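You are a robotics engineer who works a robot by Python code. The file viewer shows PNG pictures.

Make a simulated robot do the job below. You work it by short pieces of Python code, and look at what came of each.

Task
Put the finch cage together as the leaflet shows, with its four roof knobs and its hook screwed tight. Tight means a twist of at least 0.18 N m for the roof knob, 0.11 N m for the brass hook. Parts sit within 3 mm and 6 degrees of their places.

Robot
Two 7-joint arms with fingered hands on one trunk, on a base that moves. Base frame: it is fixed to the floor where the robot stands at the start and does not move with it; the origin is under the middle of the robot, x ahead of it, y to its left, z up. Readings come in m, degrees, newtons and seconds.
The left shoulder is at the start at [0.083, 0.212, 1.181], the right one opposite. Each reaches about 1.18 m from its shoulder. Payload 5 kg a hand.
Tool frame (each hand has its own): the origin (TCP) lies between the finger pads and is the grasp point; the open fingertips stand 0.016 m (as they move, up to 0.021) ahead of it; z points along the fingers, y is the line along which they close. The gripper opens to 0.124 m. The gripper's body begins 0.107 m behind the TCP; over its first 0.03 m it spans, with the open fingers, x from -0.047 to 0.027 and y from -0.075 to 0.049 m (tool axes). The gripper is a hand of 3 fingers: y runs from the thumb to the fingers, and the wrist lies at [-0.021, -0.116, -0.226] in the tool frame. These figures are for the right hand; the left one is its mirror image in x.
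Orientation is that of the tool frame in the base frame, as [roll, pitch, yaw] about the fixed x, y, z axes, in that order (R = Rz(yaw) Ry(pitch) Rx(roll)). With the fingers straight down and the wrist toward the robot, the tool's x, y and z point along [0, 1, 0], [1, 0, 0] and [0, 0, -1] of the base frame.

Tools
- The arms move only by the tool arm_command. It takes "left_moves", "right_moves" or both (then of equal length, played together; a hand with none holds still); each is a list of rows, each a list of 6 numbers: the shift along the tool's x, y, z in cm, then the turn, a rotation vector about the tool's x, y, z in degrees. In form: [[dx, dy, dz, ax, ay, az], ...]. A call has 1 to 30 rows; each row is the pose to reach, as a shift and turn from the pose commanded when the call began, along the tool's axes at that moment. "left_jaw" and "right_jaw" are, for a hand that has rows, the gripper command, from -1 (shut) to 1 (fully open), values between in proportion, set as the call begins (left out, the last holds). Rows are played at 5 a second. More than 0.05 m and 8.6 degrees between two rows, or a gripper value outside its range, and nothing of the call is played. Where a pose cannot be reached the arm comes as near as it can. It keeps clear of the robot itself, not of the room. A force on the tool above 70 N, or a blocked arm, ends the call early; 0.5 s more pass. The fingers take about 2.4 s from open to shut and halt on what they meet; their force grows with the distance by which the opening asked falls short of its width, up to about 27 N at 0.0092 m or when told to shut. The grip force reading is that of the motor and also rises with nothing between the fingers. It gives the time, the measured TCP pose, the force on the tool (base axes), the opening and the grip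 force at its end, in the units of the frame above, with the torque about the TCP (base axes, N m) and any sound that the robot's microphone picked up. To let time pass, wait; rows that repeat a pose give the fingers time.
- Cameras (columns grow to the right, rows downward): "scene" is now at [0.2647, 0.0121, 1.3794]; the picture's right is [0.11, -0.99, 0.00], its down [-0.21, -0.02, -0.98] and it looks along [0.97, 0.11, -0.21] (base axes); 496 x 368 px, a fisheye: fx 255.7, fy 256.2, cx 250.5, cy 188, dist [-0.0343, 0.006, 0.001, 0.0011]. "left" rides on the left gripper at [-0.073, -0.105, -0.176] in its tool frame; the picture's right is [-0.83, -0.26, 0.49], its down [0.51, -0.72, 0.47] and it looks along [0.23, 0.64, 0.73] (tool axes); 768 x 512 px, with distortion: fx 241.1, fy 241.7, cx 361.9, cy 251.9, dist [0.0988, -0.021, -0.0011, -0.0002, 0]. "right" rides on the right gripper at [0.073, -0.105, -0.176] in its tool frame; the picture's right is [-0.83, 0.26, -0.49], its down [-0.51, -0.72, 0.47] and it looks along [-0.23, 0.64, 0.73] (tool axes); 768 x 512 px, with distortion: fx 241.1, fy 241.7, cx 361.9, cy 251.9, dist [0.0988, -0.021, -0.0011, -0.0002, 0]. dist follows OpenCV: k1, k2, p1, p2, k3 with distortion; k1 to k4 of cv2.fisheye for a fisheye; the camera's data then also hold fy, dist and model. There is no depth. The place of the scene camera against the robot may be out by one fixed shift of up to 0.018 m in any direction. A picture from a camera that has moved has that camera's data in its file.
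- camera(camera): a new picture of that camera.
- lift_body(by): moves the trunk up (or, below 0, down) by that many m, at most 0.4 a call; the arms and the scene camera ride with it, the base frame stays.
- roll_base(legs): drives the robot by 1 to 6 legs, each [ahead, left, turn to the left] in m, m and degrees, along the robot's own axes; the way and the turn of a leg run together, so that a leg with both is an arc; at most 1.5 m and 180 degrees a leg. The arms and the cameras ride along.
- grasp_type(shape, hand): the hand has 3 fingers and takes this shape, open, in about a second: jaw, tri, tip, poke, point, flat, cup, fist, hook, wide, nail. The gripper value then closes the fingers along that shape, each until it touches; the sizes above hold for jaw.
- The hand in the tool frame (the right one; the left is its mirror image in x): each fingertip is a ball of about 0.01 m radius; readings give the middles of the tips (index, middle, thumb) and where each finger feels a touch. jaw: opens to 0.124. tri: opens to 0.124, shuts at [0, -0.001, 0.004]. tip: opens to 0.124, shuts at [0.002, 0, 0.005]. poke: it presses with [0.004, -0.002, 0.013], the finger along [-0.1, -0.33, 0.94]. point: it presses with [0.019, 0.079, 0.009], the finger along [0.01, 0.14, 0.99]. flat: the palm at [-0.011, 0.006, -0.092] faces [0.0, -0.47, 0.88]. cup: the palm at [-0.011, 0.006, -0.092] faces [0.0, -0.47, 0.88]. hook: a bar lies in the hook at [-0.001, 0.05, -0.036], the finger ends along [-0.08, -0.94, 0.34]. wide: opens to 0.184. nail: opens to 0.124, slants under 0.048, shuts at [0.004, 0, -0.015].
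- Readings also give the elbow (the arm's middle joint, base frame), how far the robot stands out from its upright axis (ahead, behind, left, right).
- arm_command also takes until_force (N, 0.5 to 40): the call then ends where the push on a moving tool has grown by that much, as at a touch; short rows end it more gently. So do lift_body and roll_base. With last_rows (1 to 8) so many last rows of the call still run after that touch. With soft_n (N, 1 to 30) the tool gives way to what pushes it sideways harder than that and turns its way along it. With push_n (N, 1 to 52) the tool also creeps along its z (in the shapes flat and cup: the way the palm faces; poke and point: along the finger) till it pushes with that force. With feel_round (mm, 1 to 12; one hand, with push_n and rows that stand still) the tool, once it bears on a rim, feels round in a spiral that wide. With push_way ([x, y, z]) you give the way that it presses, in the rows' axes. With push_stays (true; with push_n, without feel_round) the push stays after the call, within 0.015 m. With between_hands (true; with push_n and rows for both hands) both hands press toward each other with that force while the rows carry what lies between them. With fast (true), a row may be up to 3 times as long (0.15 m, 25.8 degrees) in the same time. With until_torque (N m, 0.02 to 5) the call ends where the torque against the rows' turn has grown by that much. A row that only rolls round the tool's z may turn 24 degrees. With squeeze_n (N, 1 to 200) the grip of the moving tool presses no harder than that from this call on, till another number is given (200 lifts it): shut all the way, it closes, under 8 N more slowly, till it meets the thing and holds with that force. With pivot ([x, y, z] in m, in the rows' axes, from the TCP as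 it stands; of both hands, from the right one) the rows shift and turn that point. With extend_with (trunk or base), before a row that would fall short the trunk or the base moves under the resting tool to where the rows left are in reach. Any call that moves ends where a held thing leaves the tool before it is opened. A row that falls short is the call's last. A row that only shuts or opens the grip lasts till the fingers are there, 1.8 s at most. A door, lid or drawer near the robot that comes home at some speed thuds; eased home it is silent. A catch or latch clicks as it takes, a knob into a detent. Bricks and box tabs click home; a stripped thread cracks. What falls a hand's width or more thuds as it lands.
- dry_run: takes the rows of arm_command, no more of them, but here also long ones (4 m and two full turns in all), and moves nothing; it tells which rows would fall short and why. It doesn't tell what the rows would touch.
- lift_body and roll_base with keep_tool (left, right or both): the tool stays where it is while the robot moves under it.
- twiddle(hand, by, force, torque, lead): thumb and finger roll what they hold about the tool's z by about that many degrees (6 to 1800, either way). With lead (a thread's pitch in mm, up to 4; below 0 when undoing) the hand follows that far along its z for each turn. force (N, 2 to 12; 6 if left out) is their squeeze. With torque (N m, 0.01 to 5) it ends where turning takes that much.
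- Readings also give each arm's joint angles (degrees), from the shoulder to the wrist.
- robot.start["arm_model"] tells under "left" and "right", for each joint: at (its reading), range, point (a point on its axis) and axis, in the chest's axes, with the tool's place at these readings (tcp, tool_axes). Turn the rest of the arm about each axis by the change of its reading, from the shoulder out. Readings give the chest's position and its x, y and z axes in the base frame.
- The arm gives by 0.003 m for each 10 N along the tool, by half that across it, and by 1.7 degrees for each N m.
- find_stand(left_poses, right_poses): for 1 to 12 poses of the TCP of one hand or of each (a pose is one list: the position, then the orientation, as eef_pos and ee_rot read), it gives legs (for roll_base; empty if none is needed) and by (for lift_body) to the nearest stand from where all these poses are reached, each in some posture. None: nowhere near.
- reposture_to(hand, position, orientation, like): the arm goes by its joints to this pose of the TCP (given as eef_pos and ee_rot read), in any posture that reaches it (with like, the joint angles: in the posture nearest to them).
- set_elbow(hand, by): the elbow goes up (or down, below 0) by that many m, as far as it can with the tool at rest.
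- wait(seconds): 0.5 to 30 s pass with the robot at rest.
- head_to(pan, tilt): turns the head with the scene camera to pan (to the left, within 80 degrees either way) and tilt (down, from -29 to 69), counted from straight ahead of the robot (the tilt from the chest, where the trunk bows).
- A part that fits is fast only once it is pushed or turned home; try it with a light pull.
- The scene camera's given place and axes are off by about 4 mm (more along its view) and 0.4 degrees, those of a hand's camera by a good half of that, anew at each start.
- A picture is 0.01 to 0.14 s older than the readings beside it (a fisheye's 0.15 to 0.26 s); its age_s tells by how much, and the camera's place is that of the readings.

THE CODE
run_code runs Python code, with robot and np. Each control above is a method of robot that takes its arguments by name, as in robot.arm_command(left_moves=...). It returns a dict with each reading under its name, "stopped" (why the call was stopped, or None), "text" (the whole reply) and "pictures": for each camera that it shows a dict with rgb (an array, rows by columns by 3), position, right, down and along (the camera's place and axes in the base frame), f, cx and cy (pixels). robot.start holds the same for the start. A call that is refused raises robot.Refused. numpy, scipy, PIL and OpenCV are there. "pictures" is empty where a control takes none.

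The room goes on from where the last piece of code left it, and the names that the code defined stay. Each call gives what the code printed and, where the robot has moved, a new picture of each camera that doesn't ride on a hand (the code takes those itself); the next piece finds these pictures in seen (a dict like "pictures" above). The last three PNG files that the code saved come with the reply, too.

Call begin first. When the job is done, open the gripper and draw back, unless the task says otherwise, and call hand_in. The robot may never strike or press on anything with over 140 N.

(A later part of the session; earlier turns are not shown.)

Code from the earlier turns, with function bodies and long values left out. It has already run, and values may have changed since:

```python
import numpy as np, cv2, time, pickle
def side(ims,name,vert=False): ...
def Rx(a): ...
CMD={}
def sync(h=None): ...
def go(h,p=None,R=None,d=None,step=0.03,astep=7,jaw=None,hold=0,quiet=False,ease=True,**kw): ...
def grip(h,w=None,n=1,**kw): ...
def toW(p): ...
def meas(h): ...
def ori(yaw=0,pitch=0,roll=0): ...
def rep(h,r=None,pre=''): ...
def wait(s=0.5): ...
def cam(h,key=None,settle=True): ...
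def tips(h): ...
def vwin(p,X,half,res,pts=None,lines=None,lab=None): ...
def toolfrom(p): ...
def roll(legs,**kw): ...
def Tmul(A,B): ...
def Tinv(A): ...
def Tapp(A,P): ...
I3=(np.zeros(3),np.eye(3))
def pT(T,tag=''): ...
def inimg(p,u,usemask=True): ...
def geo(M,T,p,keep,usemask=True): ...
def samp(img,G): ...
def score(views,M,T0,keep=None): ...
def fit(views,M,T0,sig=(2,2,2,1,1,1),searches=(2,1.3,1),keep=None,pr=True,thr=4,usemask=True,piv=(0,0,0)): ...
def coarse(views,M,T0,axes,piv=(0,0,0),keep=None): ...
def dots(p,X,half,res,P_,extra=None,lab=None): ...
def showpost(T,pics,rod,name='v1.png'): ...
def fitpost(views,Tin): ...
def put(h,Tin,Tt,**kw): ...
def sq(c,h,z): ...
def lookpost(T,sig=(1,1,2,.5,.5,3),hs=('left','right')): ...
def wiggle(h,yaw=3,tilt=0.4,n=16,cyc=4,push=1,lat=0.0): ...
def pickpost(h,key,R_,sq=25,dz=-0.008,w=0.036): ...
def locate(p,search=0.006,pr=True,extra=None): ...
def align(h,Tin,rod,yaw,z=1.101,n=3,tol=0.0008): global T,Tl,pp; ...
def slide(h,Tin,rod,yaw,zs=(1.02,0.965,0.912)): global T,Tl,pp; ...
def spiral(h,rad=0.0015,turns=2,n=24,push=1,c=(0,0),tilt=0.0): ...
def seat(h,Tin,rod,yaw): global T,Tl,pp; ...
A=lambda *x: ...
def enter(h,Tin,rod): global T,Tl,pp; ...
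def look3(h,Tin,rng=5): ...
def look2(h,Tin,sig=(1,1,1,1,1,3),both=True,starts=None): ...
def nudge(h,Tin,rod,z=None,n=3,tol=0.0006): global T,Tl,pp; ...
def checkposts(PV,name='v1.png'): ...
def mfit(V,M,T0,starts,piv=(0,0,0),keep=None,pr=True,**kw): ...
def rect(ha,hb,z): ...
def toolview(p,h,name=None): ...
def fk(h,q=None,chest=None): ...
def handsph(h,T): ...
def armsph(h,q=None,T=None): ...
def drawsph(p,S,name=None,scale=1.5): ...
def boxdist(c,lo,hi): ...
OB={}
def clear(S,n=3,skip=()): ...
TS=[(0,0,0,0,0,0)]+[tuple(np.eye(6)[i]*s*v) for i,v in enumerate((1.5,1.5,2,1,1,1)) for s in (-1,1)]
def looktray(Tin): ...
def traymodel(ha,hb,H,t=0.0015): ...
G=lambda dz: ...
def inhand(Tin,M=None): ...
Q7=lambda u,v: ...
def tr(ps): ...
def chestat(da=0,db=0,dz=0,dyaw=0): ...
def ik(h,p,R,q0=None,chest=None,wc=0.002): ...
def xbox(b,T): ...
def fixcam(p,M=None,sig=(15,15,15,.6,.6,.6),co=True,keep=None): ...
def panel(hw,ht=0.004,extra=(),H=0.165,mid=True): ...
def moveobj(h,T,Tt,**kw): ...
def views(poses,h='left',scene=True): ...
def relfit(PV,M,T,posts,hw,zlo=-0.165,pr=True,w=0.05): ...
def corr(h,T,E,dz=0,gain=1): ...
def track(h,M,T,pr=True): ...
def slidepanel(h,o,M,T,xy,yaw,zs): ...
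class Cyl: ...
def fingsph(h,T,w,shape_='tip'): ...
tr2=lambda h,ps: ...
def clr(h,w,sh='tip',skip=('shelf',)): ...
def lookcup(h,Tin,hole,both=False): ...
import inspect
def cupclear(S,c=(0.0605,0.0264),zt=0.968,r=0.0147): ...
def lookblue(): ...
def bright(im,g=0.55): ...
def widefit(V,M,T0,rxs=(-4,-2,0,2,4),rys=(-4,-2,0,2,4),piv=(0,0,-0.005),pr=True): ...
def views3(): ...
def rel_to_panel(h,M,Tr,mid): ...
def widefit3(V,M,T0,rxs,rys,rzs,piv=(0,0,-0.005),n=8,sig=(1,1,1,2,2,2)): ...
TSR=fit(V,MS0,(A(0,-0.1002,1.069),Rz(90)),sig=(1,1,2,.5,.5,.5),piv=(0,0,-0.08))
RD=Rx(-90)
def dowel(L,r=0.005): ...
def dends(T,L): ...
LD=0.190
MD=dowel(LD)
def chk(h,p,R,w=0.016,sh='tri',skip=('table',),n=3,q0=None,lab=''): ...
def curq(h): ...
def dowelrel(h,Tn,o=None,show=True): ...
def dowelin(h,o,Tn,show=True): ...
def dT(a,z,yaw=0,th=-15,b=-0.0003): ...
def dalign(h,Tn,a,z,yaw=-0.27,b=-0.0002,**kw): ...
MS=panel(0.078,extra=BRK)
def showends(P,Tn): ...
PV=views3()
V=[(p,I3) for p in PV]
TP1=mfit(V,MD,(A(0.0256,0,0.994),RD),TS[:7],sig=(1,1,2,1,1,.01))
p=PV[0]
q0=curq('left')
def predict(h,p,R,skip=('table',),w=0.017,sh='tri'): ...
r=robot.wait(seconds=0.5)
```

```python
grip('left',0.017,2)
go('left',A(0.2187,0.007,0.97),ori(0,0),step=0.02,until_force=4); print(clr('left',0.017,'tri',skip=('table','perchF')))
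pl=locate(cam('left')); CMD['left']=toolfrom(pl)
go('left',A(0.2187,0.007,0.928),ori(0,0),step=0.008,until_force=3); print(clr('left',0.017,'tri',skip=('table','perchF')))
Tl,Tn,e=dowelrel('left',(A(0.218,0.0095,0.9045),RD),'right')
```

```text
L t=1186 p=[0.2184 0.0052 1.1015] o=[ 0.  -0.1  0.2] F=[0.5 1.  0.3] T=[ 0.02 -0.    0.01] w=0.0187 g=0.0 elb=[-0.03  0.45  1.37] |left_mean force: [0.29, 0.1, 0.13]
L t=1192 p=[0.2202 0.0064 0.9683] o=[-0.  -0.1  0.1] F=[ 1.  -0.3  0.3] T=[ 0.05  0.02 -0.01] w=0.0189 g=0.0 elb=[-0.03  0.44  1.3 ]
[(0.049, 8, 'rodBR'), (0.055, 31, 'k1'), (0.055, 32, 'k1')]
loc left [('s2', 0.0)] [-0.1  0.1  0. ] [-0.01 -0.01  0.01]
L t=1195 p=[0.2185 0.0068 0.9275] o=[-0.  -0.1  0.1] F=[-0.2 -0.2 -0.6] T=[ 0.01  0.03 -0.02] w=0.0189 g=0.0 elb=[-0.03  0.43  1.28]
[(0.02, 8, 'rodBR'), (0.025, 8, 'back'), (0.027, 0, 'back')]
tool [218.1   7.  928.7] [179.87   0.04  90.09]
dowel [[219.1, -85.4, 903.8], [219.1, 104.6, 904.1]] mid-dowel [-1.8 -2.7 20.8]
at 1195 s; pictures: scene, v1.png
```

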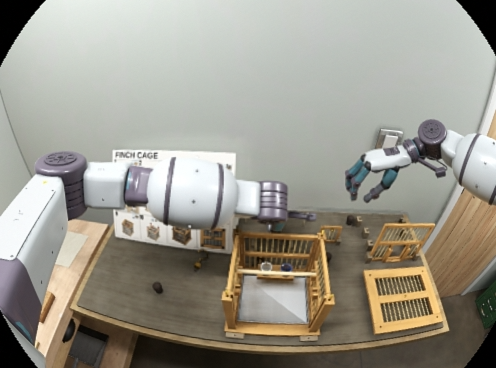

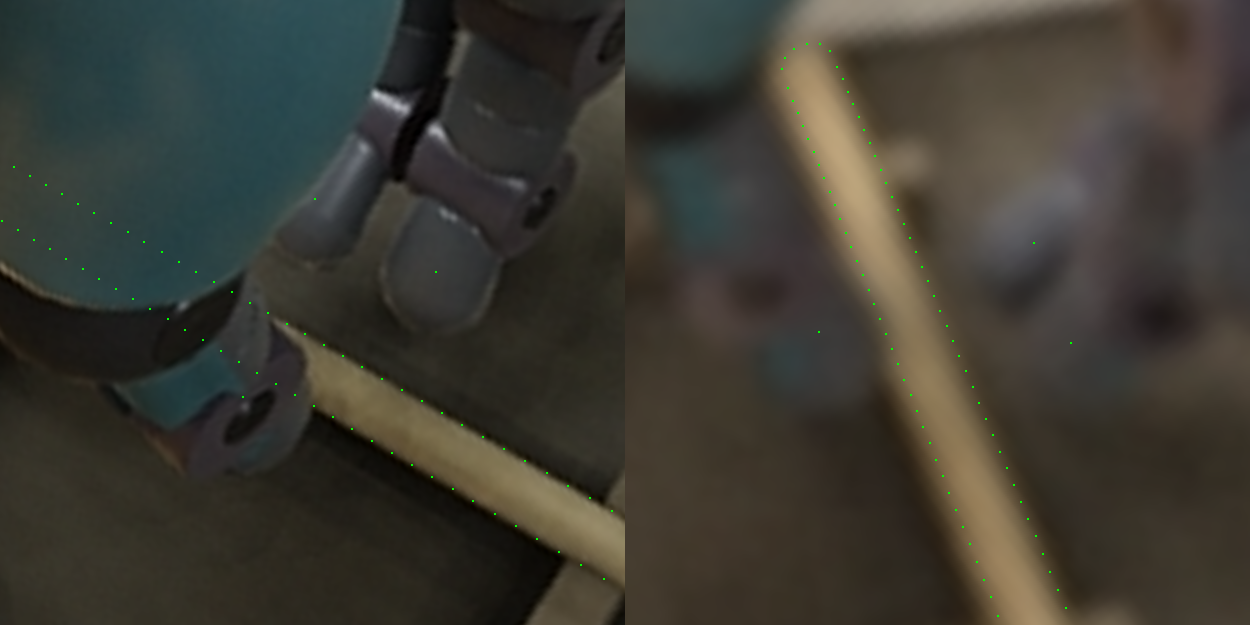

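```python
r=go('left',d=[0.0013,0.002,-0.015],step=0.004,until_force=2,filt=0)
Tl,Tn,e=dowelrel('left',(A(0.2185,0.0095,0.9045),RD),'right',False)
r=go('left',d=[-e[0]*0.7,0,-0.007],step=0.0006,until_force=1.0,filt=0,ease=False)
print(clr('left',0.017,'tri',skip=('table','perchF')))
go('left',d=[0,0,0.0009],filt=0,quiet=True)
r=grip('left',None,3,squeeze_n=5); print(r['left_fingertips'])
r=go('left',d=[0,0,0.015],step=0.003,until_force=4,filt=0,hold=2)
r=wait(3); rep('left',r)
```

```text
L t=1197 p=[0.2204 0.0085 0.913 ] o=[ 0.  -0.1  0.2] F=[-0.2 -0.4 -0.3] T=[-0.02  0.01 -0.01] w=0.0189 g=0.1 elb=[-0.03  0.43  1.27]
tool [220.3   8.9 913.5] [179.85   0.04  90.02]
dowel [[219.0, -85.5, 903.6], [219.4, 104.5, 903.7]] mid-dowel [ 0.3 -0.7  6. ]
L t=1200 p=[0.2197 0.0095 0.9083] o=[-0.  -0.1  0.1] F=[-0.1 -0.3  0.3] T=[ 0.02 -0.   -0.02] w=0.0189 g=0.2 elb=[-0.03  0.43  1.27] STOP:stopped in row 10 (left hand): the force on the tool changed by as much as was asked; the commanded pose now lies on the row's line, as far along as the tool got |stopped in row 10 (left hand): the force on the tool changed by as much as was asked; the commanded pose now lies on the row's line, as far along as the tool got
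[(0.009, 0, 'back'), (0.009, 8, 'back'), (0.011, 12, 'rodBL')]
L t=1202 p=[0.2197 0.0107 0.9109] o=[-0.  -0.1  0.1] F=[-0.4  0.2  0.8] T=[0.02 0.04 0.  ] w=0.0062 g=4.9 elb=[-0.03  0.43  1.27] |left_mean force: [0.25, 0.36, 0.13] |left_touch: [[-0.0124, 0.0027, 0.0035], [0.0113, 0.003, 0.0037], [0.0008, -0.0067, 0.0034]]
[[-0.012, 0.0114, 0.0049], [0.0118, 0.011, 0.0049], [0.0007, -0.0162, 0.0031]]
L t=1204 p=[0.2199 0.0098 0.9244] o=[ 0.  -0.1  0.2] F=[ 0.5  0.2 -0.9] T=[0.02 0.01 0.03] w=0.0062 g=5.1 elb=[-0.03  0.43  1.28] |left_mean force: [-0.06, -0.52, 0.31] |left_touch: [[-0.0122, 0.0031, 0.0043], [0.0113, 0.0026, 0.004], [0.0002, -0.0074, 0.0026]]
L t=1207 p=[0.2199 0.0098 0.9244] o=[-0.  -0.1  0.1] F=[0.1 0.4 0.5] T=[ 0.03 -0.03 -0.01] w=0.0059 g=4.9 elb=[-0.03  0.43  1.28] |left_mean force: [-0.1, 0.13, -0.19] |left_touch: [[-0.0133, 0.0029, 0.004], [0.0127, 0.0042, 0.0036], [0.0003, -0.0068, 0.0036]]
at 1207 s; pictures: scene
```

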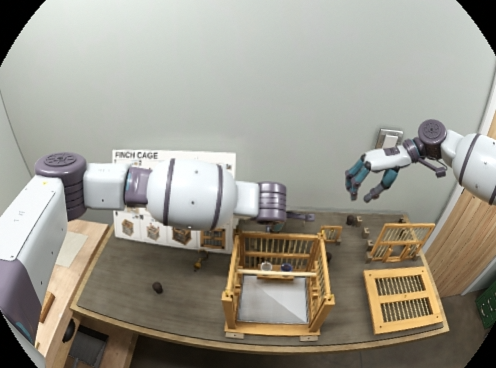

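```python
Tl,Tn,TinD,P=dowelin('left','right',(A(0.2188,0.0095,0.920),RD),False)
r=wait(0.5); print(r['left_touch'])
if max(t[2] for t in r['left_touch'])<0.0052:
    go('left',d=[0,0,0.21],step=0.02,quiet=True)
    P_=[(A(0.08,0.01,1.14),ori(-60,0)),(A(0.0,0.0,1.14),ori(-120,0)),(A(-0.02,0.0,1.14),ori(-160,-3))]
    tr2('left',P_)
    for T_ in P_: go('left',*T_,step=0.02,astep=5,quiet=True)
    go('right',A(0.06,-0.2,1.13),ori(70,15),quiet=True)
    Tn=Tmul(meas('left'),TinD); Tn=(Tn[0],Tn[1]@Rx(180))
    Tl,Tn,TinD,P=dowelin('left','right',Tn); rep('left',wait(0.5))
```

```text
score 23.15 fit n [(59, 60), (102, 106), (97, 112)] med px 0.29 d [-0.04  0.12  0.02] [-0.12 -0.02  0.  ]
dowel [[220.6, -85.6, 916.2], [217.5, 104.4, 918.0]] in hand [[-94.7, 0.9, 7.0], [95.3, -1.8, 4.5]]
[[-0.0125, 0.003, 0.0037], [0.0136, 0.0026, 0.0037], [-0.0004, -0.0078, 0.0035]]
every row is in reach
score 23.04 fit n [(57, 67), (75, 106), (105, 118)] med px 0.22 d [-0.01  0.03  0.1 ] [0.   0.02 0.  ]
dowel [[17.0, -86.3, 1138.0], [-50.1, 91.4, 1133.3]] in hand [[95.2, -2.6, 1.8], [-94.8, 0.3, 6.0]]
L t=1223 p=[-0.02   -0.0001  1.141 ] o=[   0.1    3.2 -160.1] F=[-0.7 -0.1  0.2] T=[-0.   -0.02  0.01] w=0.0054 g=5.1 elb=[-0.03  0.44  1.35] |left_mean force: [-0.06, -0.38, 0.04] |left_touch: [[-0.0123, 0.003, 0.0043], [0.0118, 0.0029, 0.0042], [-0.0008, -0.0076, 0.0039]]
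at 1223 s; pictures: scene, v1.png
```

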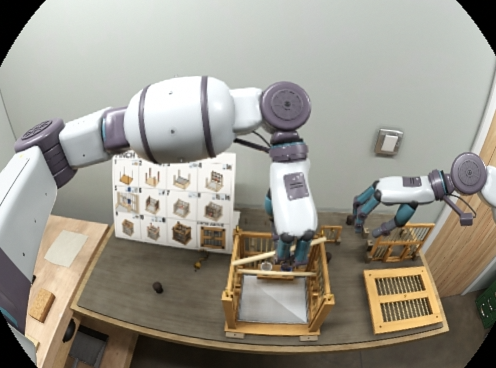

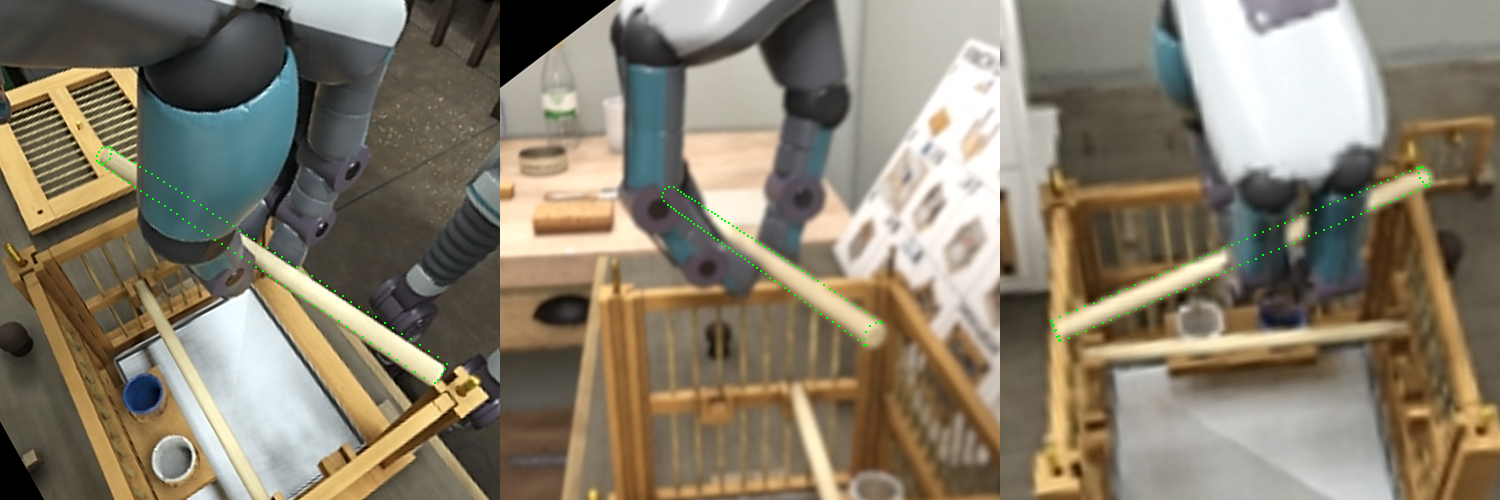

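```python
Tt,r=dalign('left',Tn,-0.016,1.085,yaw=21,step=0.012,quiet=True)
r=go('left',d=[0,0,-0.05],step=0.005,until_force=2,filt=0)
if not r['stopped']:
    Tn=(Tt[0]+[0,0,-0.05],Tt[1])
    Tt,r=dalign('left',Tn,-0.02615,1.022,step=0.004,astep=2.5,until_force=2)
    Tl,Tn,TinD,P=dowelin('left','right',Tt,False)
    Tt,r=dalign('left',Tn,-0.02615,1.0085,step=0.003,astep=1,until_force=2)
    Tl,Tn,TinD,P=dowelin('left','right',Tt,False); showends(P,Tn)
```

```text
L t=1228 p=[-0.0189 -0.0013  1.0392] o=[  -1.6    3.1 -159.6] F=[ 0.2 -0.3  0.6] T=[-0.02  0.01  0.01] w=0.0034 g=5.0 elb=[-0.03  0.44  1.3 ] |left_touch: [[-0.0121, 0.0027, 0.0045], [0.0116, 0.0027, 0.0045], [0.0, -0.0072, 0.0032]]
L t=1231 p=[-0.0304 -0.0001  1.0274] o=[ -1.9   2.7 179.7] F=[-0.6  0.1  0.4] T=[ 0.04 -0.02  0.  ] w=0.0048 g=5.0 elb=[-0.01  0.41  1.29] |left_touch: [[-0.0123, 0.0033, 0.0039], [0.0132, 0.0032, 0.0038], [0.0007, -0.0065, 0.0028]]
score 23.13 fit n [(61, 65), (96, 106), (100, 112)] med px 0.28 d [ 0.04 -0.18  0.1 ] [-0.05  0.02 -0.  ]
dowel [[-26.3, -94.7, 1020.6], [-27.1, 95.3, 1023.2]] in hand [[95.3, -2.6, 3.9], [-94.6, -0.7, 6.0]]
L t=1233 p=[-0.03   -0.0014  1.0139] o=[ -0.7   2.9 178.7] F=[-0.2  0.6 -0.3] T=[-0.02  0.01  0.  ] w=0.0044 g=5.0 elb=[-0.02  0.41  1.28] |left_touch: [[-0.0117, 0.0026, 0.0038], [0.0135, 0.0027, 0.0041], [-0.0002, -0.0068, 0.0029]]
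score 24.32 fit n [(65, 67), (99, 106), (105, 112)] med px 0.24 d [-0.01  0.02 -0.  ] [-0.01 -0.02  0.  ]
dowel [[-28.5, -95.6, 1007.7], [-25.0, 94.3, 1008.8]] in hand [[95.8, -1.9, 4.5], [-94.2, -1.1, 5.4]]
at 1233 s; pictures: scene, v1.png
```

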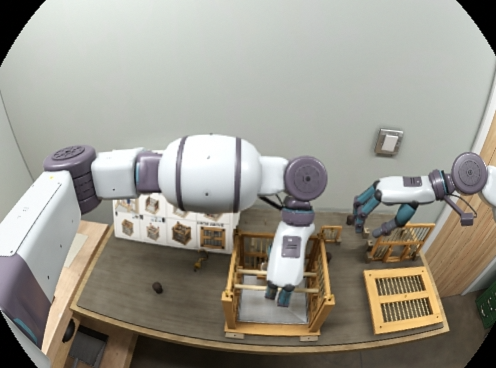

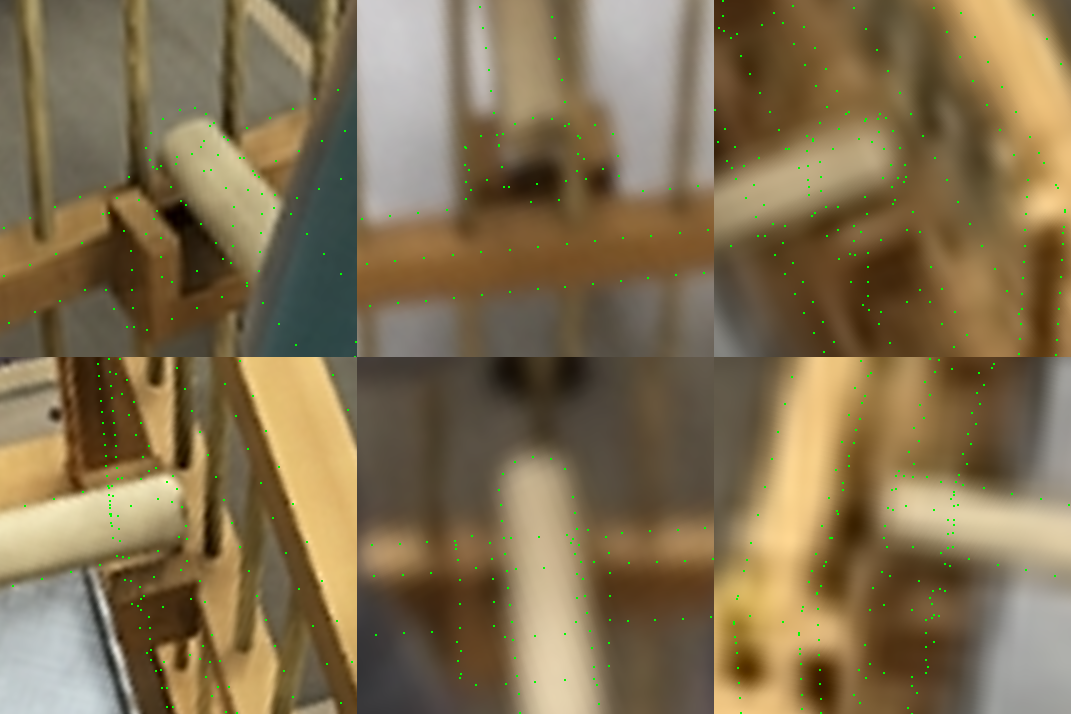

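```python
LD=0.1885; MD=dowel(LD)
Tn=(Tn[0]+[0,0.00075,0],Tn[1])
Tt,r=dalign('left',Tn,-0.02615,1.0065,step=0.002,astep=0.5,until_force=2)
Tl,Tn,TinD,P=dowelin('left','right',Tt,False)
e=A(-0.02615,-0.0002,0)-Tn[0]; print(e[:2])
r=go('left',d=[e[0]*0.6,e[1]*0.6,-0.0065],step=0.001,until_force=1.2,filt=0,ease=False)
Tl,Tn,TinD,P=dowelin('left','right',(A(-0.02615,-0.0002,Tn[0][2]-0.0065),Tn[1]),False); showends(P,Tn)
```

```text
L t=1234 p=[-0.0283 -0.0007  1.012 ] o=[ -0.6   3.  179.2] F=[ 0.  -0.7 -0.2] T=[ 0.02  0.02 -0.02] w=0.0044 g=5.6 elb=[-0.02  0.4   1.28] |left_touch: [[-0.0126, 0.0033, 0.0036], [0.0124, 0.0036, 0.0039], [0.0, -0.0068, 0.0028]]
score 23.48 fit n [(63, 64), (93, 106), (105, 112)] med px 0.24 d [-0.01  0.05  0.04] [-0.02 -0.01  0.  ]
dowel [[-26.0, -92.3, 1007.3], [-25.2, 96.2, 1007.0]] in hand [[92.4, -1.9, 3.8], [-96.1, -1.0, 5.9]]
[-0.0005 -0.0021]
L t=1236 p=[-0.0303 -0.002   1.0048] o=[ -0.6   3.  179.3] F=[ 0.2 -0.1  0. ] T=[-0.01  0.02  0.02] w=0.0045 g=5.3 elb=[-0.01  0.4   1.28] |left_touch: [[-0.0117, 0.0032, 0.004], [0.012, 0.0029, 0.0039], [0.0003, -0.0071, 0.0027]]
score 23.78 fit n [(60, 64), (91, 106), (105, 112)] med px 0.26 d [ 0.01 -0.01  0.01] [0.04 0.01 0.  ]
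dowel [[-26.9, -95.2, 999.8], [-26.6, 93.3, 1000.5]] in hand [[94.1, -2.0, 4.2], [-94.4, -0.6, 5.4]]
at 1237 s; pictures: scene, v1.png
```

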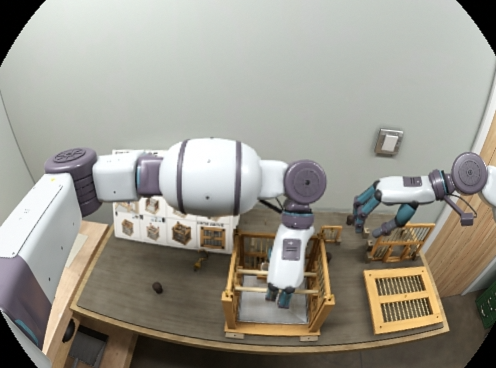

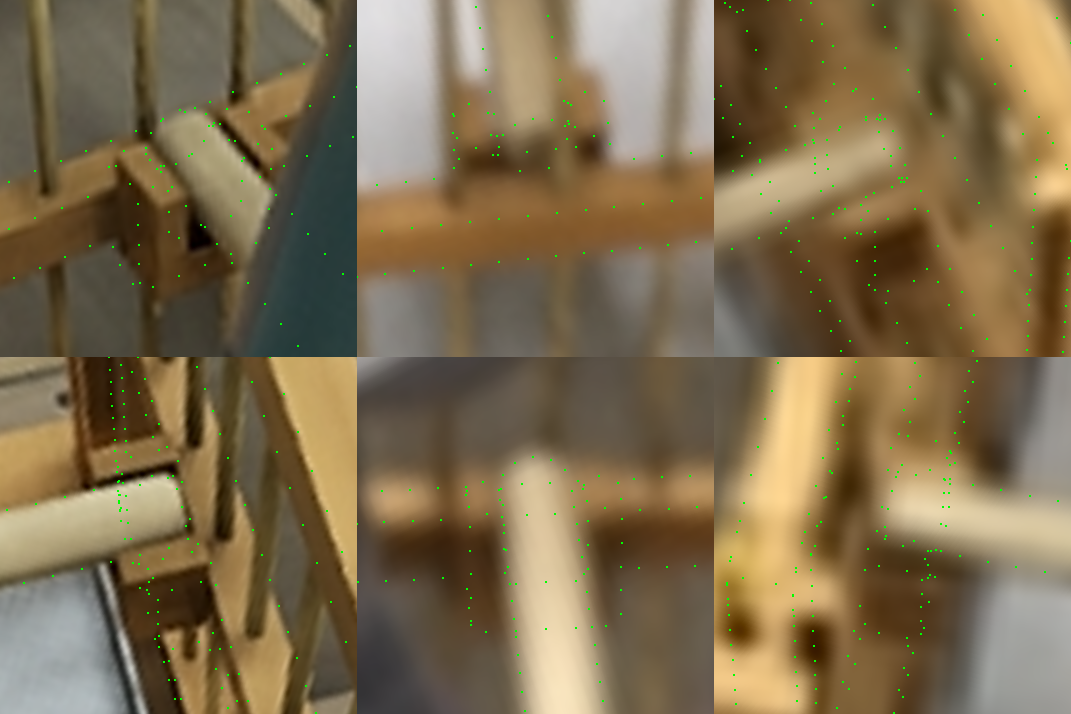

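```python
r=go('left',d=[0.0003,0.0004,-0.0058],step=0.0007,until_force=1.2,filt=0,ease=False)
Tl,Tn,TinD,P=dowelin('left','right',(A(-0.0263,-0.0003,0.995),Tn[1]),False); showends(P,Tn)
```

```text
L t=1239 p=[-0.0288 -0.0028  0.9994] o=[ -0.6   3.  179.3] F=[-0.6 -0.2 -0.4] T=[-0.03  0.03 -0.04] w=0.0067 g=5.2 elb=[-0.02  0.4   1.28] |left_touch: [[-0.0123, 0.0032, 0.0034], [0.012, 0.0027, 0.0037], [-0.0001, -0.0068, 0.0023]]
score 23.21 fit n [(58, 62), (95, 106), (105, 112)] med px 0.23 d [ 0.02 -0.01 -0.09] [-0.07 -0.04  0.  ]
dowel [[-26.9, -93.9, 995.3], [-25.4, 94.6, 994.9]] in hand [[92.8, -1.5, 3.4], [-95.7, -1.1, 5.5]]
at 1239 s; pictures: scene, v1.png
```

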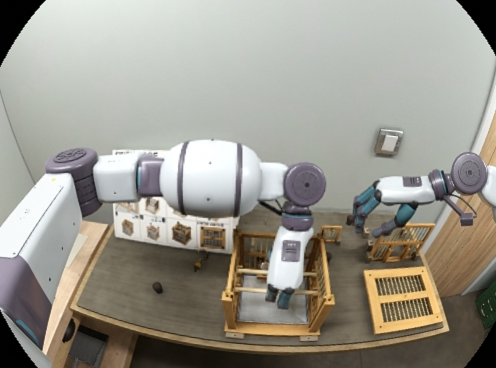

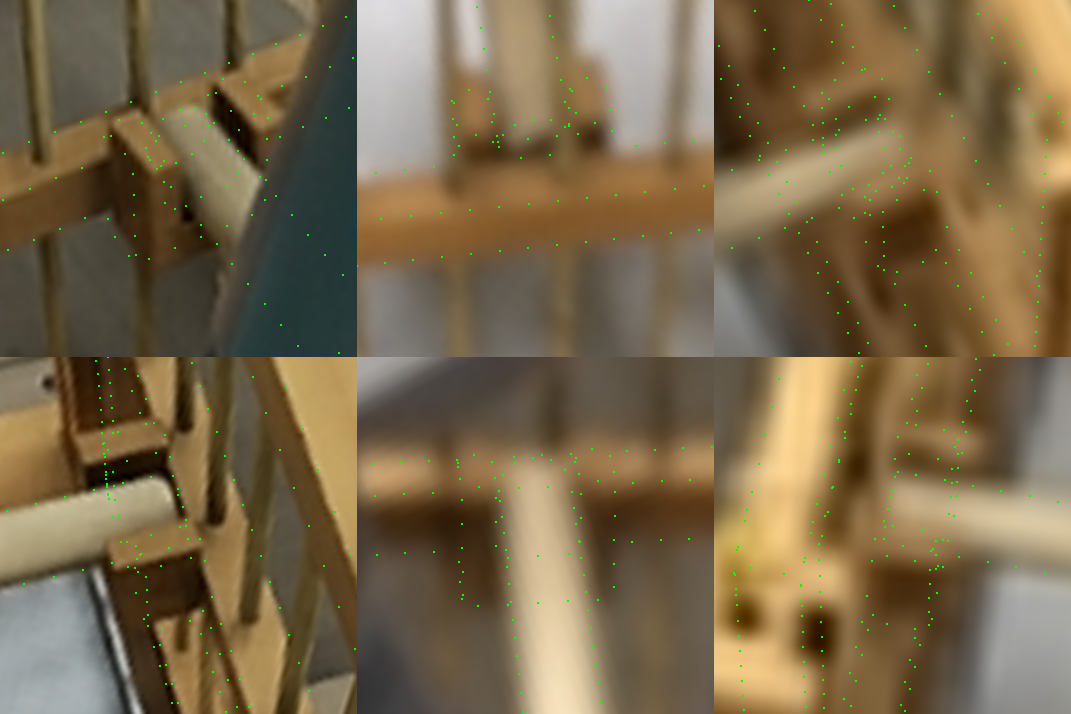

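```python
r=go('left',d=[0,0,-0.001],step=0.0005,until_force=1.0,filt=0,ease=False,quiet=True)
r=grip('left',0.018,3)
go('left',d=[0,0,0.022],step=0.004,until_force=2,quiet=True)
go('left',d=[0,0,0.03],step=0.01,quiet=True)
PV=views3(); V=[(p,I3) for p in PV]
TP=[mfit(V,MD,(A(a0,0,0.994),RD),TS[:7],sig=(1,1,2,1,1,.01)) for a0 in (0.0256,-0.026)]
for T_ in TP: print(np.round(dends(T_,LD)*1000,1).tolist())
p=PV[0]
side([vwin(p,A(0.0,0.092,0.993),0.045,0.00013)[0],vwin(p,A(0.0,-0.092,0.993),0.045,0.00013)[0]],'v1.png')
OB.pop('perchF'); OB['perchFr']=((-0.031,-0.095,0.9885),(-0.0205,0.095,0.9995))
```

```text
L t=1240 p=[-0.0288 -0.0028  0.9991] o=[ -0.6   3.  179.3] F=[-1.  -0.1 -0.2] T=[ 0.03 -0.01 -0.02] w=0.0066 g=4.7 elb=[-0.01  0.4   1.28] STOP:stopped in row 2 (left hand): the force on the tool changed by as much as was asked; the commanded pose now lies on the row's line, as far along as the tool got |left_touch: [[-0.0117, 0.0032, 0.0028], [0.0121, 0.0022, 0.0026], [-0.0008, -0.0068, 0.0018]] |stopped in row 2 (left hand): the force on the tool changed by as much as was asked; the commanded pose now lies on the row's line, as far along as the tool got
L t=1242 p=[-0.0288 -0.0028  0.9989] o=[ -0.6   3.  179.3] F=[0.4 0.6 0.2] T=[-0.02 -0.01  0.01] w=0.0186 g=0.1 elb=[-0.01  0.4   1.28] |left_mean force: [-0.2, 0.05, 0.34]
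score 23.46 fit n [(110, 112), (80, 106), (98, 112)] med px 0.20 d [ 0.01 -0.08  0.06] [-0.02  0.    0.  ]
score 23.05 fit n [(59, 62), (94, 106), (101, 112)] med px 0.27 d [ 0.02 -0.1  -0.01] [-0.1   0.02 -0.  ]
[[24.6, -94.5, 994.7], [26.9, 93.9, 997.2]]
[[-27.2, -94.9, 993.3], [-25.2, 93.6, 995.9]]
at 1246 s; pictures: scene, v1.png
```

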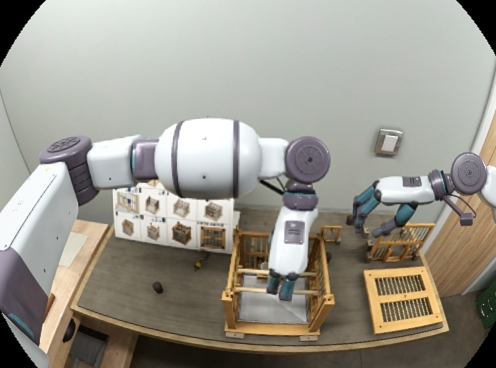

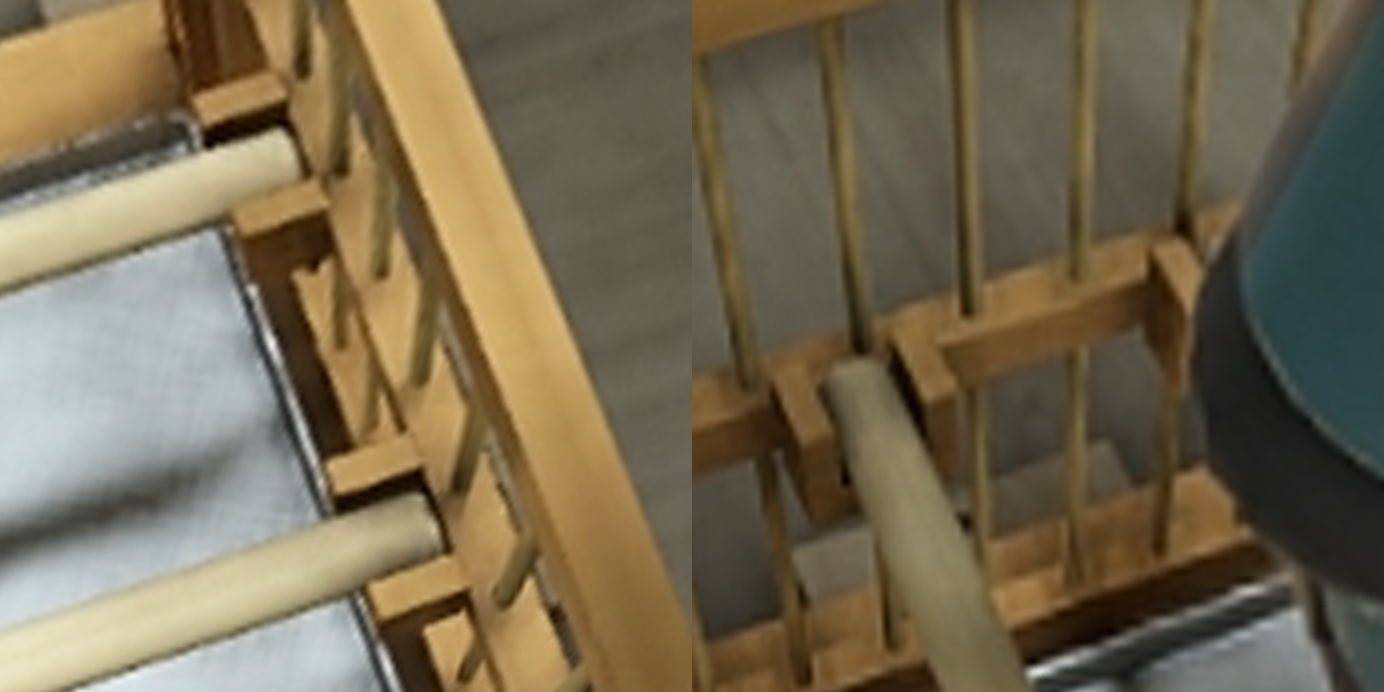

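```python
go('left',d=[0,0,0.1],step=0.02,quiet=True)
go('left',A(0.0,0.15,1.16),ori(-110,5),quiet=True)
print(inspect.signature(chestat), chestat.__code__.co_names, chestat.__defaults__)
for h in ('right','left'):
    for yw in (0,180):
        for p_ in ((0.143,-0.389,1.0535),(0.143,-0.389,1.28),(-0.085,0,1.28),(-0.085,0,1.067)):
            chk(h,p_,ori(yw,2),w=0.02,skip=('table','rack'),lab='%d %s'%(yw,p_))
```

```text
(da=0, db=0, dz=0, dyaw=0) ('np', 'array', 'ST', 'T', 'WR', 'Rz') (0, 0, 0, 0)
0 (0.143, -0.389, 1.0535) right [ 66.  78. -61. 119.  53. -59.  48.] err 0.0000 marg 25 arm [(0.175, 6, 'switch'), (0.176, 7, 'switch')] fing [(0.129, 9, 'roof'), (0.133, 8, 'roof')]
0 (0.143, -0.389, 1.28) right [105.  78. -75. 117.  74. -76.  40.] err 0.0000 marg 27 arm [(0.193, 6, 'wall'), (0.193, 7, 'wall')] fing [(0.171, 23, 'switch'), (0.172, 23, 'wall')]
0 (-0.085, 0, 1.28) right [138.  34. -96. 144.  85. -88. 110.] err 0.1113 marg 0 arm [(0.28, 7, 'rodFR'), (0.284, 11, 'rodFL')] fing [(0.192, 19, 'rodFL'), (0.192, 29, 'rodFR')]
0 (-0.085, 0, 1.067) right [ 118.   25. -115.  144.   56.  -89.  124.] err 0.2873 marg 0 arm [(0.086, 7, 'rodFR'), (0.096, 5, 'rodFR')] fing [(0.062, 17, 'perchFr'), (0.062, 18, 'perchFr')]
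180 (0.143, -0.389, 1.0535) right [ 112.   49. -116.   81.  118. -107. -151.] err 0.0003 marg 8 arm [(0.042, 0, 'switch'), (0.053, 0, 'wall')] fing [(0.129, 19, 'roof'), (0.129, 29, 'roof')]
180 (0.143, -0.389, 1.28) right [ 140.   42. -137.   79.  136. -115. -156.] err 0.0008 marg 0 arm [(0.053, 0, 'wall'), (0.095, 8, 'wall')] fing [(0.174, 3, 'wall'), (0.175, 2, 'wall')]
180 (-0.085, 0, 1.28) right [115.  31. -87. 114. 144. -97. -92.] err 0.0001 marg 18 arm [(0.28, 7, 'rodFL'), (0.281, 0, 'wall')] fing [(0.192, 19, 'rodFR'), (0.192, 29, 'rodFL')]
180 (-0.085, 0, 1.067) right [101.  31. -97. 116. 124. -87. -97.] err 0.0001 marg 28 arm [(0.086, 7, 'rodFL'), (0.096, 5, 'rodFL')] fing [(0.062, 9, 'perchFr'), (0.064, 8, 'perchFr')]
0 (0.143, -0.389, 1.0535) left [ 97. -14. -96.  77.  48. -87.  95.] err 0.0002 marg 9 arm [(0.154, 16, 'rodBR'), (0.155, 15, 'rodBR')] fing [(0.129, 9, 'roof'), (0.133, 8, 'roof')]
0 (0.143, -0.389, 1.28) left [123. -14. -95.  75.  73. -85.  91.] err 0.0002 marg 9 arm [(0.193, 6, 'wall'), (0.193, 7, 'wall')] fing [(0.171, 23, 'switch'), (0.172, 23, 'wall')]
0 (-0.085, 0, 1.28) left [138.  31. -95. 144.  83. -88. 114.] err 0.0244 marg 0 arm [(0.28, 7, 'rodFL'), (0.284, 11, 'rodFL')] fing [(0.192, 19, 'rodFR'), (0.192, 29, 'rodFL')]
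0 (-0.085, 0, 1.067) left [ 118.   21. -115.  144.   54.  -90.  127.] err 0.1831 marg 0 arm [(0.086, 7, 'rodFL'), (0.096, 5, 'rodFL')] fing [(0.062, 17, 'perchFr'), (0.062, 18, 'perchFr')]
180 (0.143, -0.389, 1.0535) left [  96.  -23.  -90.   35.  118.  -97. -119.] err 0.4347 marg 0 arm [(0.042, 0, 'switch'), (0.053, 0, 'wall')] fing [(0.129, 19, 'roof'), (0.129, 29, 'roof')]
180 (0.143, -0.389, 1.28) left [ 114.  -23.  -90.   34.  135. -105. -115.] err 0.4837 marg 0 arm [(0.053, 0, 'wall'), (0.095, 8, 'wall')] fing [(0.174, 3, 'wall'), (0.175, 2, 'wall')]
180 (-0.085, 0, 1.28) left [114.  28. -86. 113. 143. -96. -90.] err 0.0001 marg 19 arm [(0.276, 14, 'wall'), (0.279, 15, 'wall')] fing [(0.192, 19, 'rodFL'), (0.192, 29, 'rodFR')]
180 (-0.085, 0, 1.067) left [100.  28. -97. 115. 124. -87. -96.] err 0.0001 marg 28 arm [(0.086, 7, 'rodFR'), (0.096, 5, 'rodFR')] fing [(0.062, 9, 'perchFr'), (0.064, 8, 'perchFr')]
at 1251 s; pictures: scene
```

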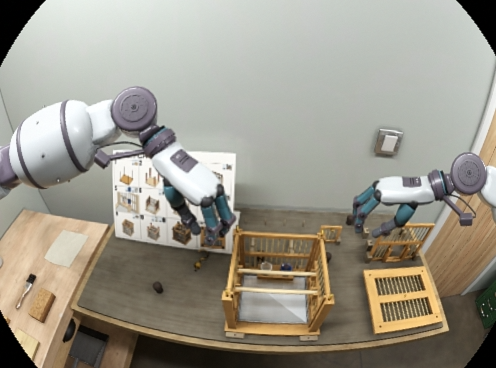

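```python
def chk2(h,p,R,ch,q0=None,lab='',w=0.02,sh='tri',skip=('table','rack')):
    T_=(np.array(p,float),R); q=ik(h,*T_,q0,ch); print(lab,h,np.round(q[0]),'err %.4f marg %.0f'%q[1:]); return q[0]
for da in (-0.12,-0.17,-0.22):
    ch=chestat(da)
    for p_,R_ in (((0.143,-0.389,1.0535),ori(0,2)),((0.143,-0.389,1.28),ori(0,2)),((-0.085,0,1.28),ori(0,2)),((-0.085,0,1.067),ori(0,2)),((0.2,-0.19,0.96),ori(0,30)),((-0.105,0,0.97),ori(0,30))):
        chk2('right',p_,R_,ch,lab='%.2f %s'%(da,p_))
```

```text
-0.12 (0.143, -0.389, 1.0535) right [ 82.  67. -75. 102.  57. -57.  42.] err 0.0000 marg 42
-0.12 (0.143, -0.389, 1.28) right [106.  66. -78. 100.  73. -73.  35.] err 0.0000 marg 42
-0.12 (-0.085, 0, 1.28) right [130.  37. -98. 133.  74. -86.  97.] err 0.0002 marg 11
-0.12 (-0.085, 0, 1.067) right [ 106.   36. -105.  136.   45.  -87.  105.] err 0.0002 marg 8
-0.12 (0.2, -0.19, 0.96) right [ 49.  44. -52. 104.  -1. -53.  65.] err 0.0001 marg 40
-0.12 (-0.105, 0, 0.97) right [  30.   32.  -62.  138.  149.   88. -117.] err 0.0004 marg 6
-0.17 (0.143, -0.389, 1.0535) right [ 85.  62. -78.  93.  59. -56.  38.] err 0.0000 marg 51
-0.17 (0.143, -0.389, 1.28) right [106.  61. -78.  91.  72. -71.  32.] err 0.0000 marg 44
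-0.17 (-0.085, 0, 1.28) right [128.  37. -97. 127.  72. -84.  91.] err 0.0001 marg 17
-0.17 (-0.085, 0, 1.067) right [ 103.   37. -102.  129.   45.  -85.   98.] err 0.0001 marg 15
-0.17 (0.2, -0.19, 0.96) right [ 52.  40. -52.  96.   1. -50.  61.] err 0.0000 marg 48
-0.17 (-0.105, 0, 0.97) right [  34.   32.  -61.  133.  155.   85. -116.] err 0.0010 marg 9
-0.22 (0.143, -0.389, 1.0535) right [ 85.  56. -75.  84.  61. -56.  33.] err 0.0000 marg 59
-0.22 (0.143, -0.389, 1.28) right [106.  55. -78.  82.  72. -70.  28.] err 0.0000 marg 45
-0.22 (-0.085, 0, 1.28) right [125.  36. -97. 120.  70. -83.  86.] err 0.0001 marg 24
-0.22 (-0.085, 0, 1.067) right [101.  37. -98. 123.  45. -82.  92.] err 0.0001 marg 21
-0.22 (0.2, -0.19, 0.96) right [ 58.  37. -55.  88.   2. -46.  61.] err 0.0000 marg 56
-0.22 (-0.105, 0, 0.97) right [  33.   28.  -53.  128.  157.   80. -121.] err 0.0007 marg 7
at 1251 s; pictures: none, as the robot has not moved
```

```python
go('right',d=[0,-0.03,0.03],quiet=True)
r=roll([[-0.17,0,0]])
sync()
PV=[cam('left'),cam('right',None,False),cam('scene',None,False)]
for p in PV:
    q=dict(p); 
    if p['cam']!='scene': locate(q)
    fixcam(q,sig=(3,3,3,.3,.3,.3),co=False); print(p['cam'],np.round((q['position']-p['position'])*1000,1))
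rep('left'); rep('right')
```

```text
base [0.1472, -0.0994, 7.6]
L t=1255 p=[-0.1693  0.1519  1.161 ] o=[   0.    -5.1 -109.5] F=[-0.4  0.2  0.6] T=[ 0.    0.01 -0.01] w=0.0186 g=0.1 elb=[-0.36  0.63  1.35]
R t=1255 p=[-0.1089 -0.2273  1.157 ] o=[  0.1 -15.1  70.1] F=[-0.8  0.  -0.7] T=[-0.02  0.05 -0.01] w=0.0255 g=0.1 elb=[-0.5  -0.66  1.36]
loc left [('s3', 0.0), ('s5', 0.0)] [ 0.4  0.3 -0.2] [-0.17  0.09 -0.04]
fit n [(600, 654)] med px 0.17 d [-0.89 -0.31 -0.49] [ 0.21  0.07 -0.04]
left [ 0.2  1.9 -1.1]
loc right [('s4', 0.2), ('s6', 0.1), ('h1', 0.1), ('h3', 0.9)] [0.4 0.2 1.2] [-0.1   0.06 -0.08]
fit n [(559, 624)] med px 0.22 d [-0.33 -0.45 -0.28] [0.03 0.05 0.12]
right [ 0.3  1.7 -0.3]
fit n [(989, 1079)] med px 0.34 d [ 3.46 -1.16 -2.27] [ 0.28 -1.08  0.03]
scene [ 6.4  3.9 11.1]
L t=1255 p=[-0.169   0.1518  1.1608] o=[   0.    -5.1 -109.5] F=[-1.4  0.3 -1.1] T=[ 0.02 -0.03  0.01] w=0.0186 g=0.0 elb=[-0.36  0.63  1.35]
R t=1255 p=[-0.1086 -0.2273  1.1568] o=[  0.1 -15.1  70.1] F=[ 0.1  0.5 -0.1] T=[-0.03  0.03 -0.01] w=0.0255 g=0.2 elb=[-0.5  -0.66  1.36]
at 1255 s; pictures: scene
```

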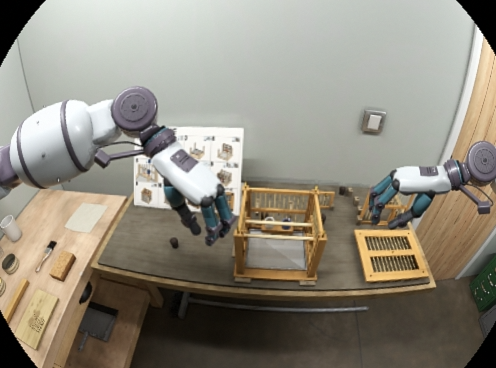

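```python
MF0=panel(0.093)
RG=ori(0,2)
P_=[(A(0.05,-0.33,1.16),ori(30,5)),(A(0.1437,-0.389,1.13),RG),(A(0.1437,-0.389,1.08),RG)]
tr2('right',P_)
grip('right',0.019,2,squeeze_n=14)
go('right',*P_[0],quiet=True); go('right',*P_[1],quiet=True); go('right',*P_[2],step=0.015,until_force=3)
go('left',A(-0.05,-0.02,1.16),ori(-50,25),quiet=True)
tp=tips('right'); m=meas('right'); loc=(tp-m[0])@m[1]; midR=((loc[0]+loc[1])/2+loc[2])/2; print(np.round(loc,4))
pr_=cam('right'); pl=locate(cam('left',None,False)); Tl=toolfrom(pr_)
Tr=mfit([(pr_,I3)],MF0,(A(0.143,-0.3895,1.056),np.eye(3)),TS,sig=(2,2,2,.5,.5,.5),piv=(0,0,-0.02)); pT(Tr,'panel'); e=Tapp(Tl,midR)-Tr[0]; print(e*1000)
side([dots(pr_,A(0.143,-0.37,1.02),0.1,0.00033,MF0.pts(Tr,pr_)),dots(pl,A(0.143,-0.39,0.98),0.12,0.0004,MF0.pts(Tr,pl))],'v1.png')
```

```text
every row is in reach
R t=1256 p=[-0.1087 -0.2273  1.1568] o=[  0.1 -15.1  70.1] F=[ 0.9  0.2 -0.5] T=[0. 0. 0.] w=0.0181 g=0.1 elb=[-0.5  -0.66  1.36] |right_mean force: [0.28, 0.08, 0.16]
R t=1263 p=[ 0.1428 -0.3907  1.08  ] o=[-0.3 -1.9  0.2] F=[-0.3  0.6 -0.1] T=[-0.01 -0.02  0.01] w=0.018 g=0.1 elb=[-0.37 -0.61  1.37]
[[ 0.0121  0.0184  0.0045]
 [-0.0115  0.0195  0.0043]
 [-0.0005 -0.0207  0.0038]]
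loc left [('s4', 0.0), ('s6', 0.1), ('h1', 0.2), ('h3', 0.3)] [-0.   0.6 -0.9] [-0.2   0.02 -0.03]
score 5.49 fit n [(497, 552)] med px 0.20 d [ 0.04 -0.03 -0.06] [-0.    0.02  0.01]
panel [ 143.2 -390.7 1055.5] [ 0.02 -0.07  0.01]
[-0.3209 -0.5728 19.0683]
at 1266 s; pictures: scene, v1.png
```

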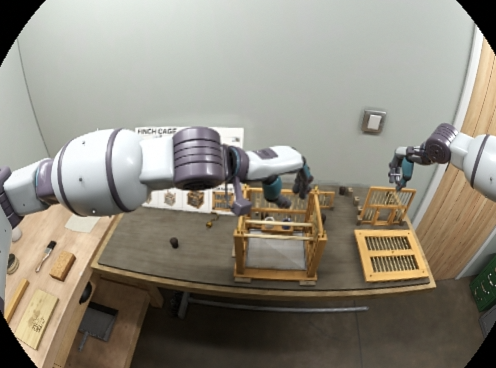

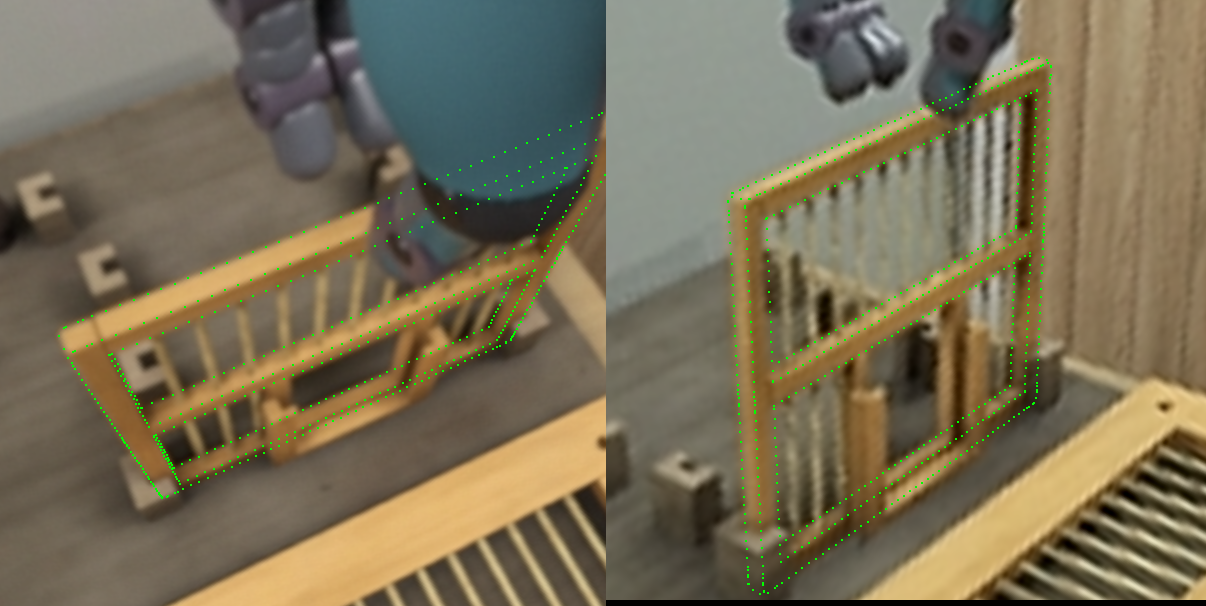

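```python
r=go('right',d=A(0,0,0.004)-e,step=0.005,until_force=3,filt=0,quiet=True)
pr_,Tl,Tr,e=rel_to_panel('right',MF0,Tr,midR)
r=go('right',d=A(0,0,-0.0052)-e,step=0.003,until_force=3,filt=0,quiet=True)
pr_,Tl,Tr,e=rel_to_panel('right',MF0,Tr,midR)
if np.linalg.norm(e-[0,0,-0.0052])>0.0012:
    r=go('right',d=(A(0,0,-0.0052)-e)*0.8,step=0.003,until_force=3,filt=0,quiet=True); pr_,Tl,Tr,e=rel_to_panel('right',MF0,Tr,midR)
r=grip('right',None,3,squeeze_n=14)
r=go('right',d=[0,0,0.035],step=0.004,until_force=6,filt=0,hold=1)
Tr=(Tr[0]+[0,0,0.035],Tr[1])
for i in range(2):
    wait(3); pr_=cam('right',None,False); pl=locate(cam('left',None,False),pr=False); Tl=toolfrom(pr_)
    Tr=widefit3([(pr_,I3),(pl,I3)],MF0,Tr,(-3,-1.5,0,1.5,3),(-3,-1.5,0,1.5,3),(-3,-1.5,0,1.5,3),n=3,sig=(1,1,1,2,2,2)); TinF=Tmul(Tinv(Tl),Tr); pT(TinF,'in')
side([dots(pr_,A(0.143,-0.37,1.05),0.1,0.00033,MF0.pts(Tr,pr_)),dots(pl,A(0.143,-0.39,1.01),0.12,0.0004,MF0.pts(Tr,pl))],'v1.png')
```

```text
panel [ 142.1 -390.2 1055.7] [-0.15 -0.08  0.01]
tool [ 143.2 -389.3 1065.1] [178.12   0.35  90.19]
mid-panel [0.33 0.7  5.32]
panel [ 143.5 -388.6 1056.6] [-0.11 -0.09  0.05]
tool [ 144.6 -388.5 1055.2] [178.12   0.25  90.21]
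mid-panel [ 0.3  -0.07 -5.55]
R t=1272 p=[ 0.1449 -0.3903  1.0542] o=[-0.3 -1.9  0.2] F=[-0.5  1.  -0.2] T=[-0.03 -0.03  0.04] w=0.0032 g=13.8 elb=[-0.37 -0.61  1.36] |right_mean force: [0.17, -0.02, 0.41] |right_touch: [[0.0126, 0.004, 0.0034], [-0.0129, 0.0036, 0.0055], [-0.0001, -0.0045, 0.0033]]
R t=1274 p=[ 0.1435 -0.3909  1.0895] o=[ 0.2 -1.9 -0.3] F=[-0.7 -0.  -1.1] T=[ 0.01 -0.06  0.02] w=0.0028 g=13.8 elb=[-0.37 -0.61  1.37] |right_touch: [[0.0124, 0.0043, 0.0033], [-0.012, 0.0037, 0.0049], [-0.0003, -0.004, 0.0043]]
12.29 (0, 0, -1.5)  [ 145.1 -389.4 1090.2] [ 0.75  0.69 -1.42]
12.26 (1.5, 0, -1.5)  [ 145.1 -389.4 1090.1] [ 0.83  0.72 -1.37]
12.21 (1.5, 1.5, -1.5)  [ 145.4 -389.4 1089.9] [ 0.96  1.16 -1.3 ]
in [-0.3  0.7  0.1] [-179.39   -2.53   91.19]
12.46 (-1.5, 0, -1.5)  [ 145.1 -390.6 1089.1] [ 0.71  0.94 -2.44]
12.37 (0, 0, -1.5)  [ 144.9 -389.5 1089.5] [ 0.56  0.92 -2.51]
12.34 (0, 1.5, -1.5)  [ 145.1 -389.5 1089.5] [ 0.58  1.28 -2.48]
in [-1.6  0.7  1.2] [-179.47   -2.78   92.21]
at 1280 s; pictures: scene, v1.png
```

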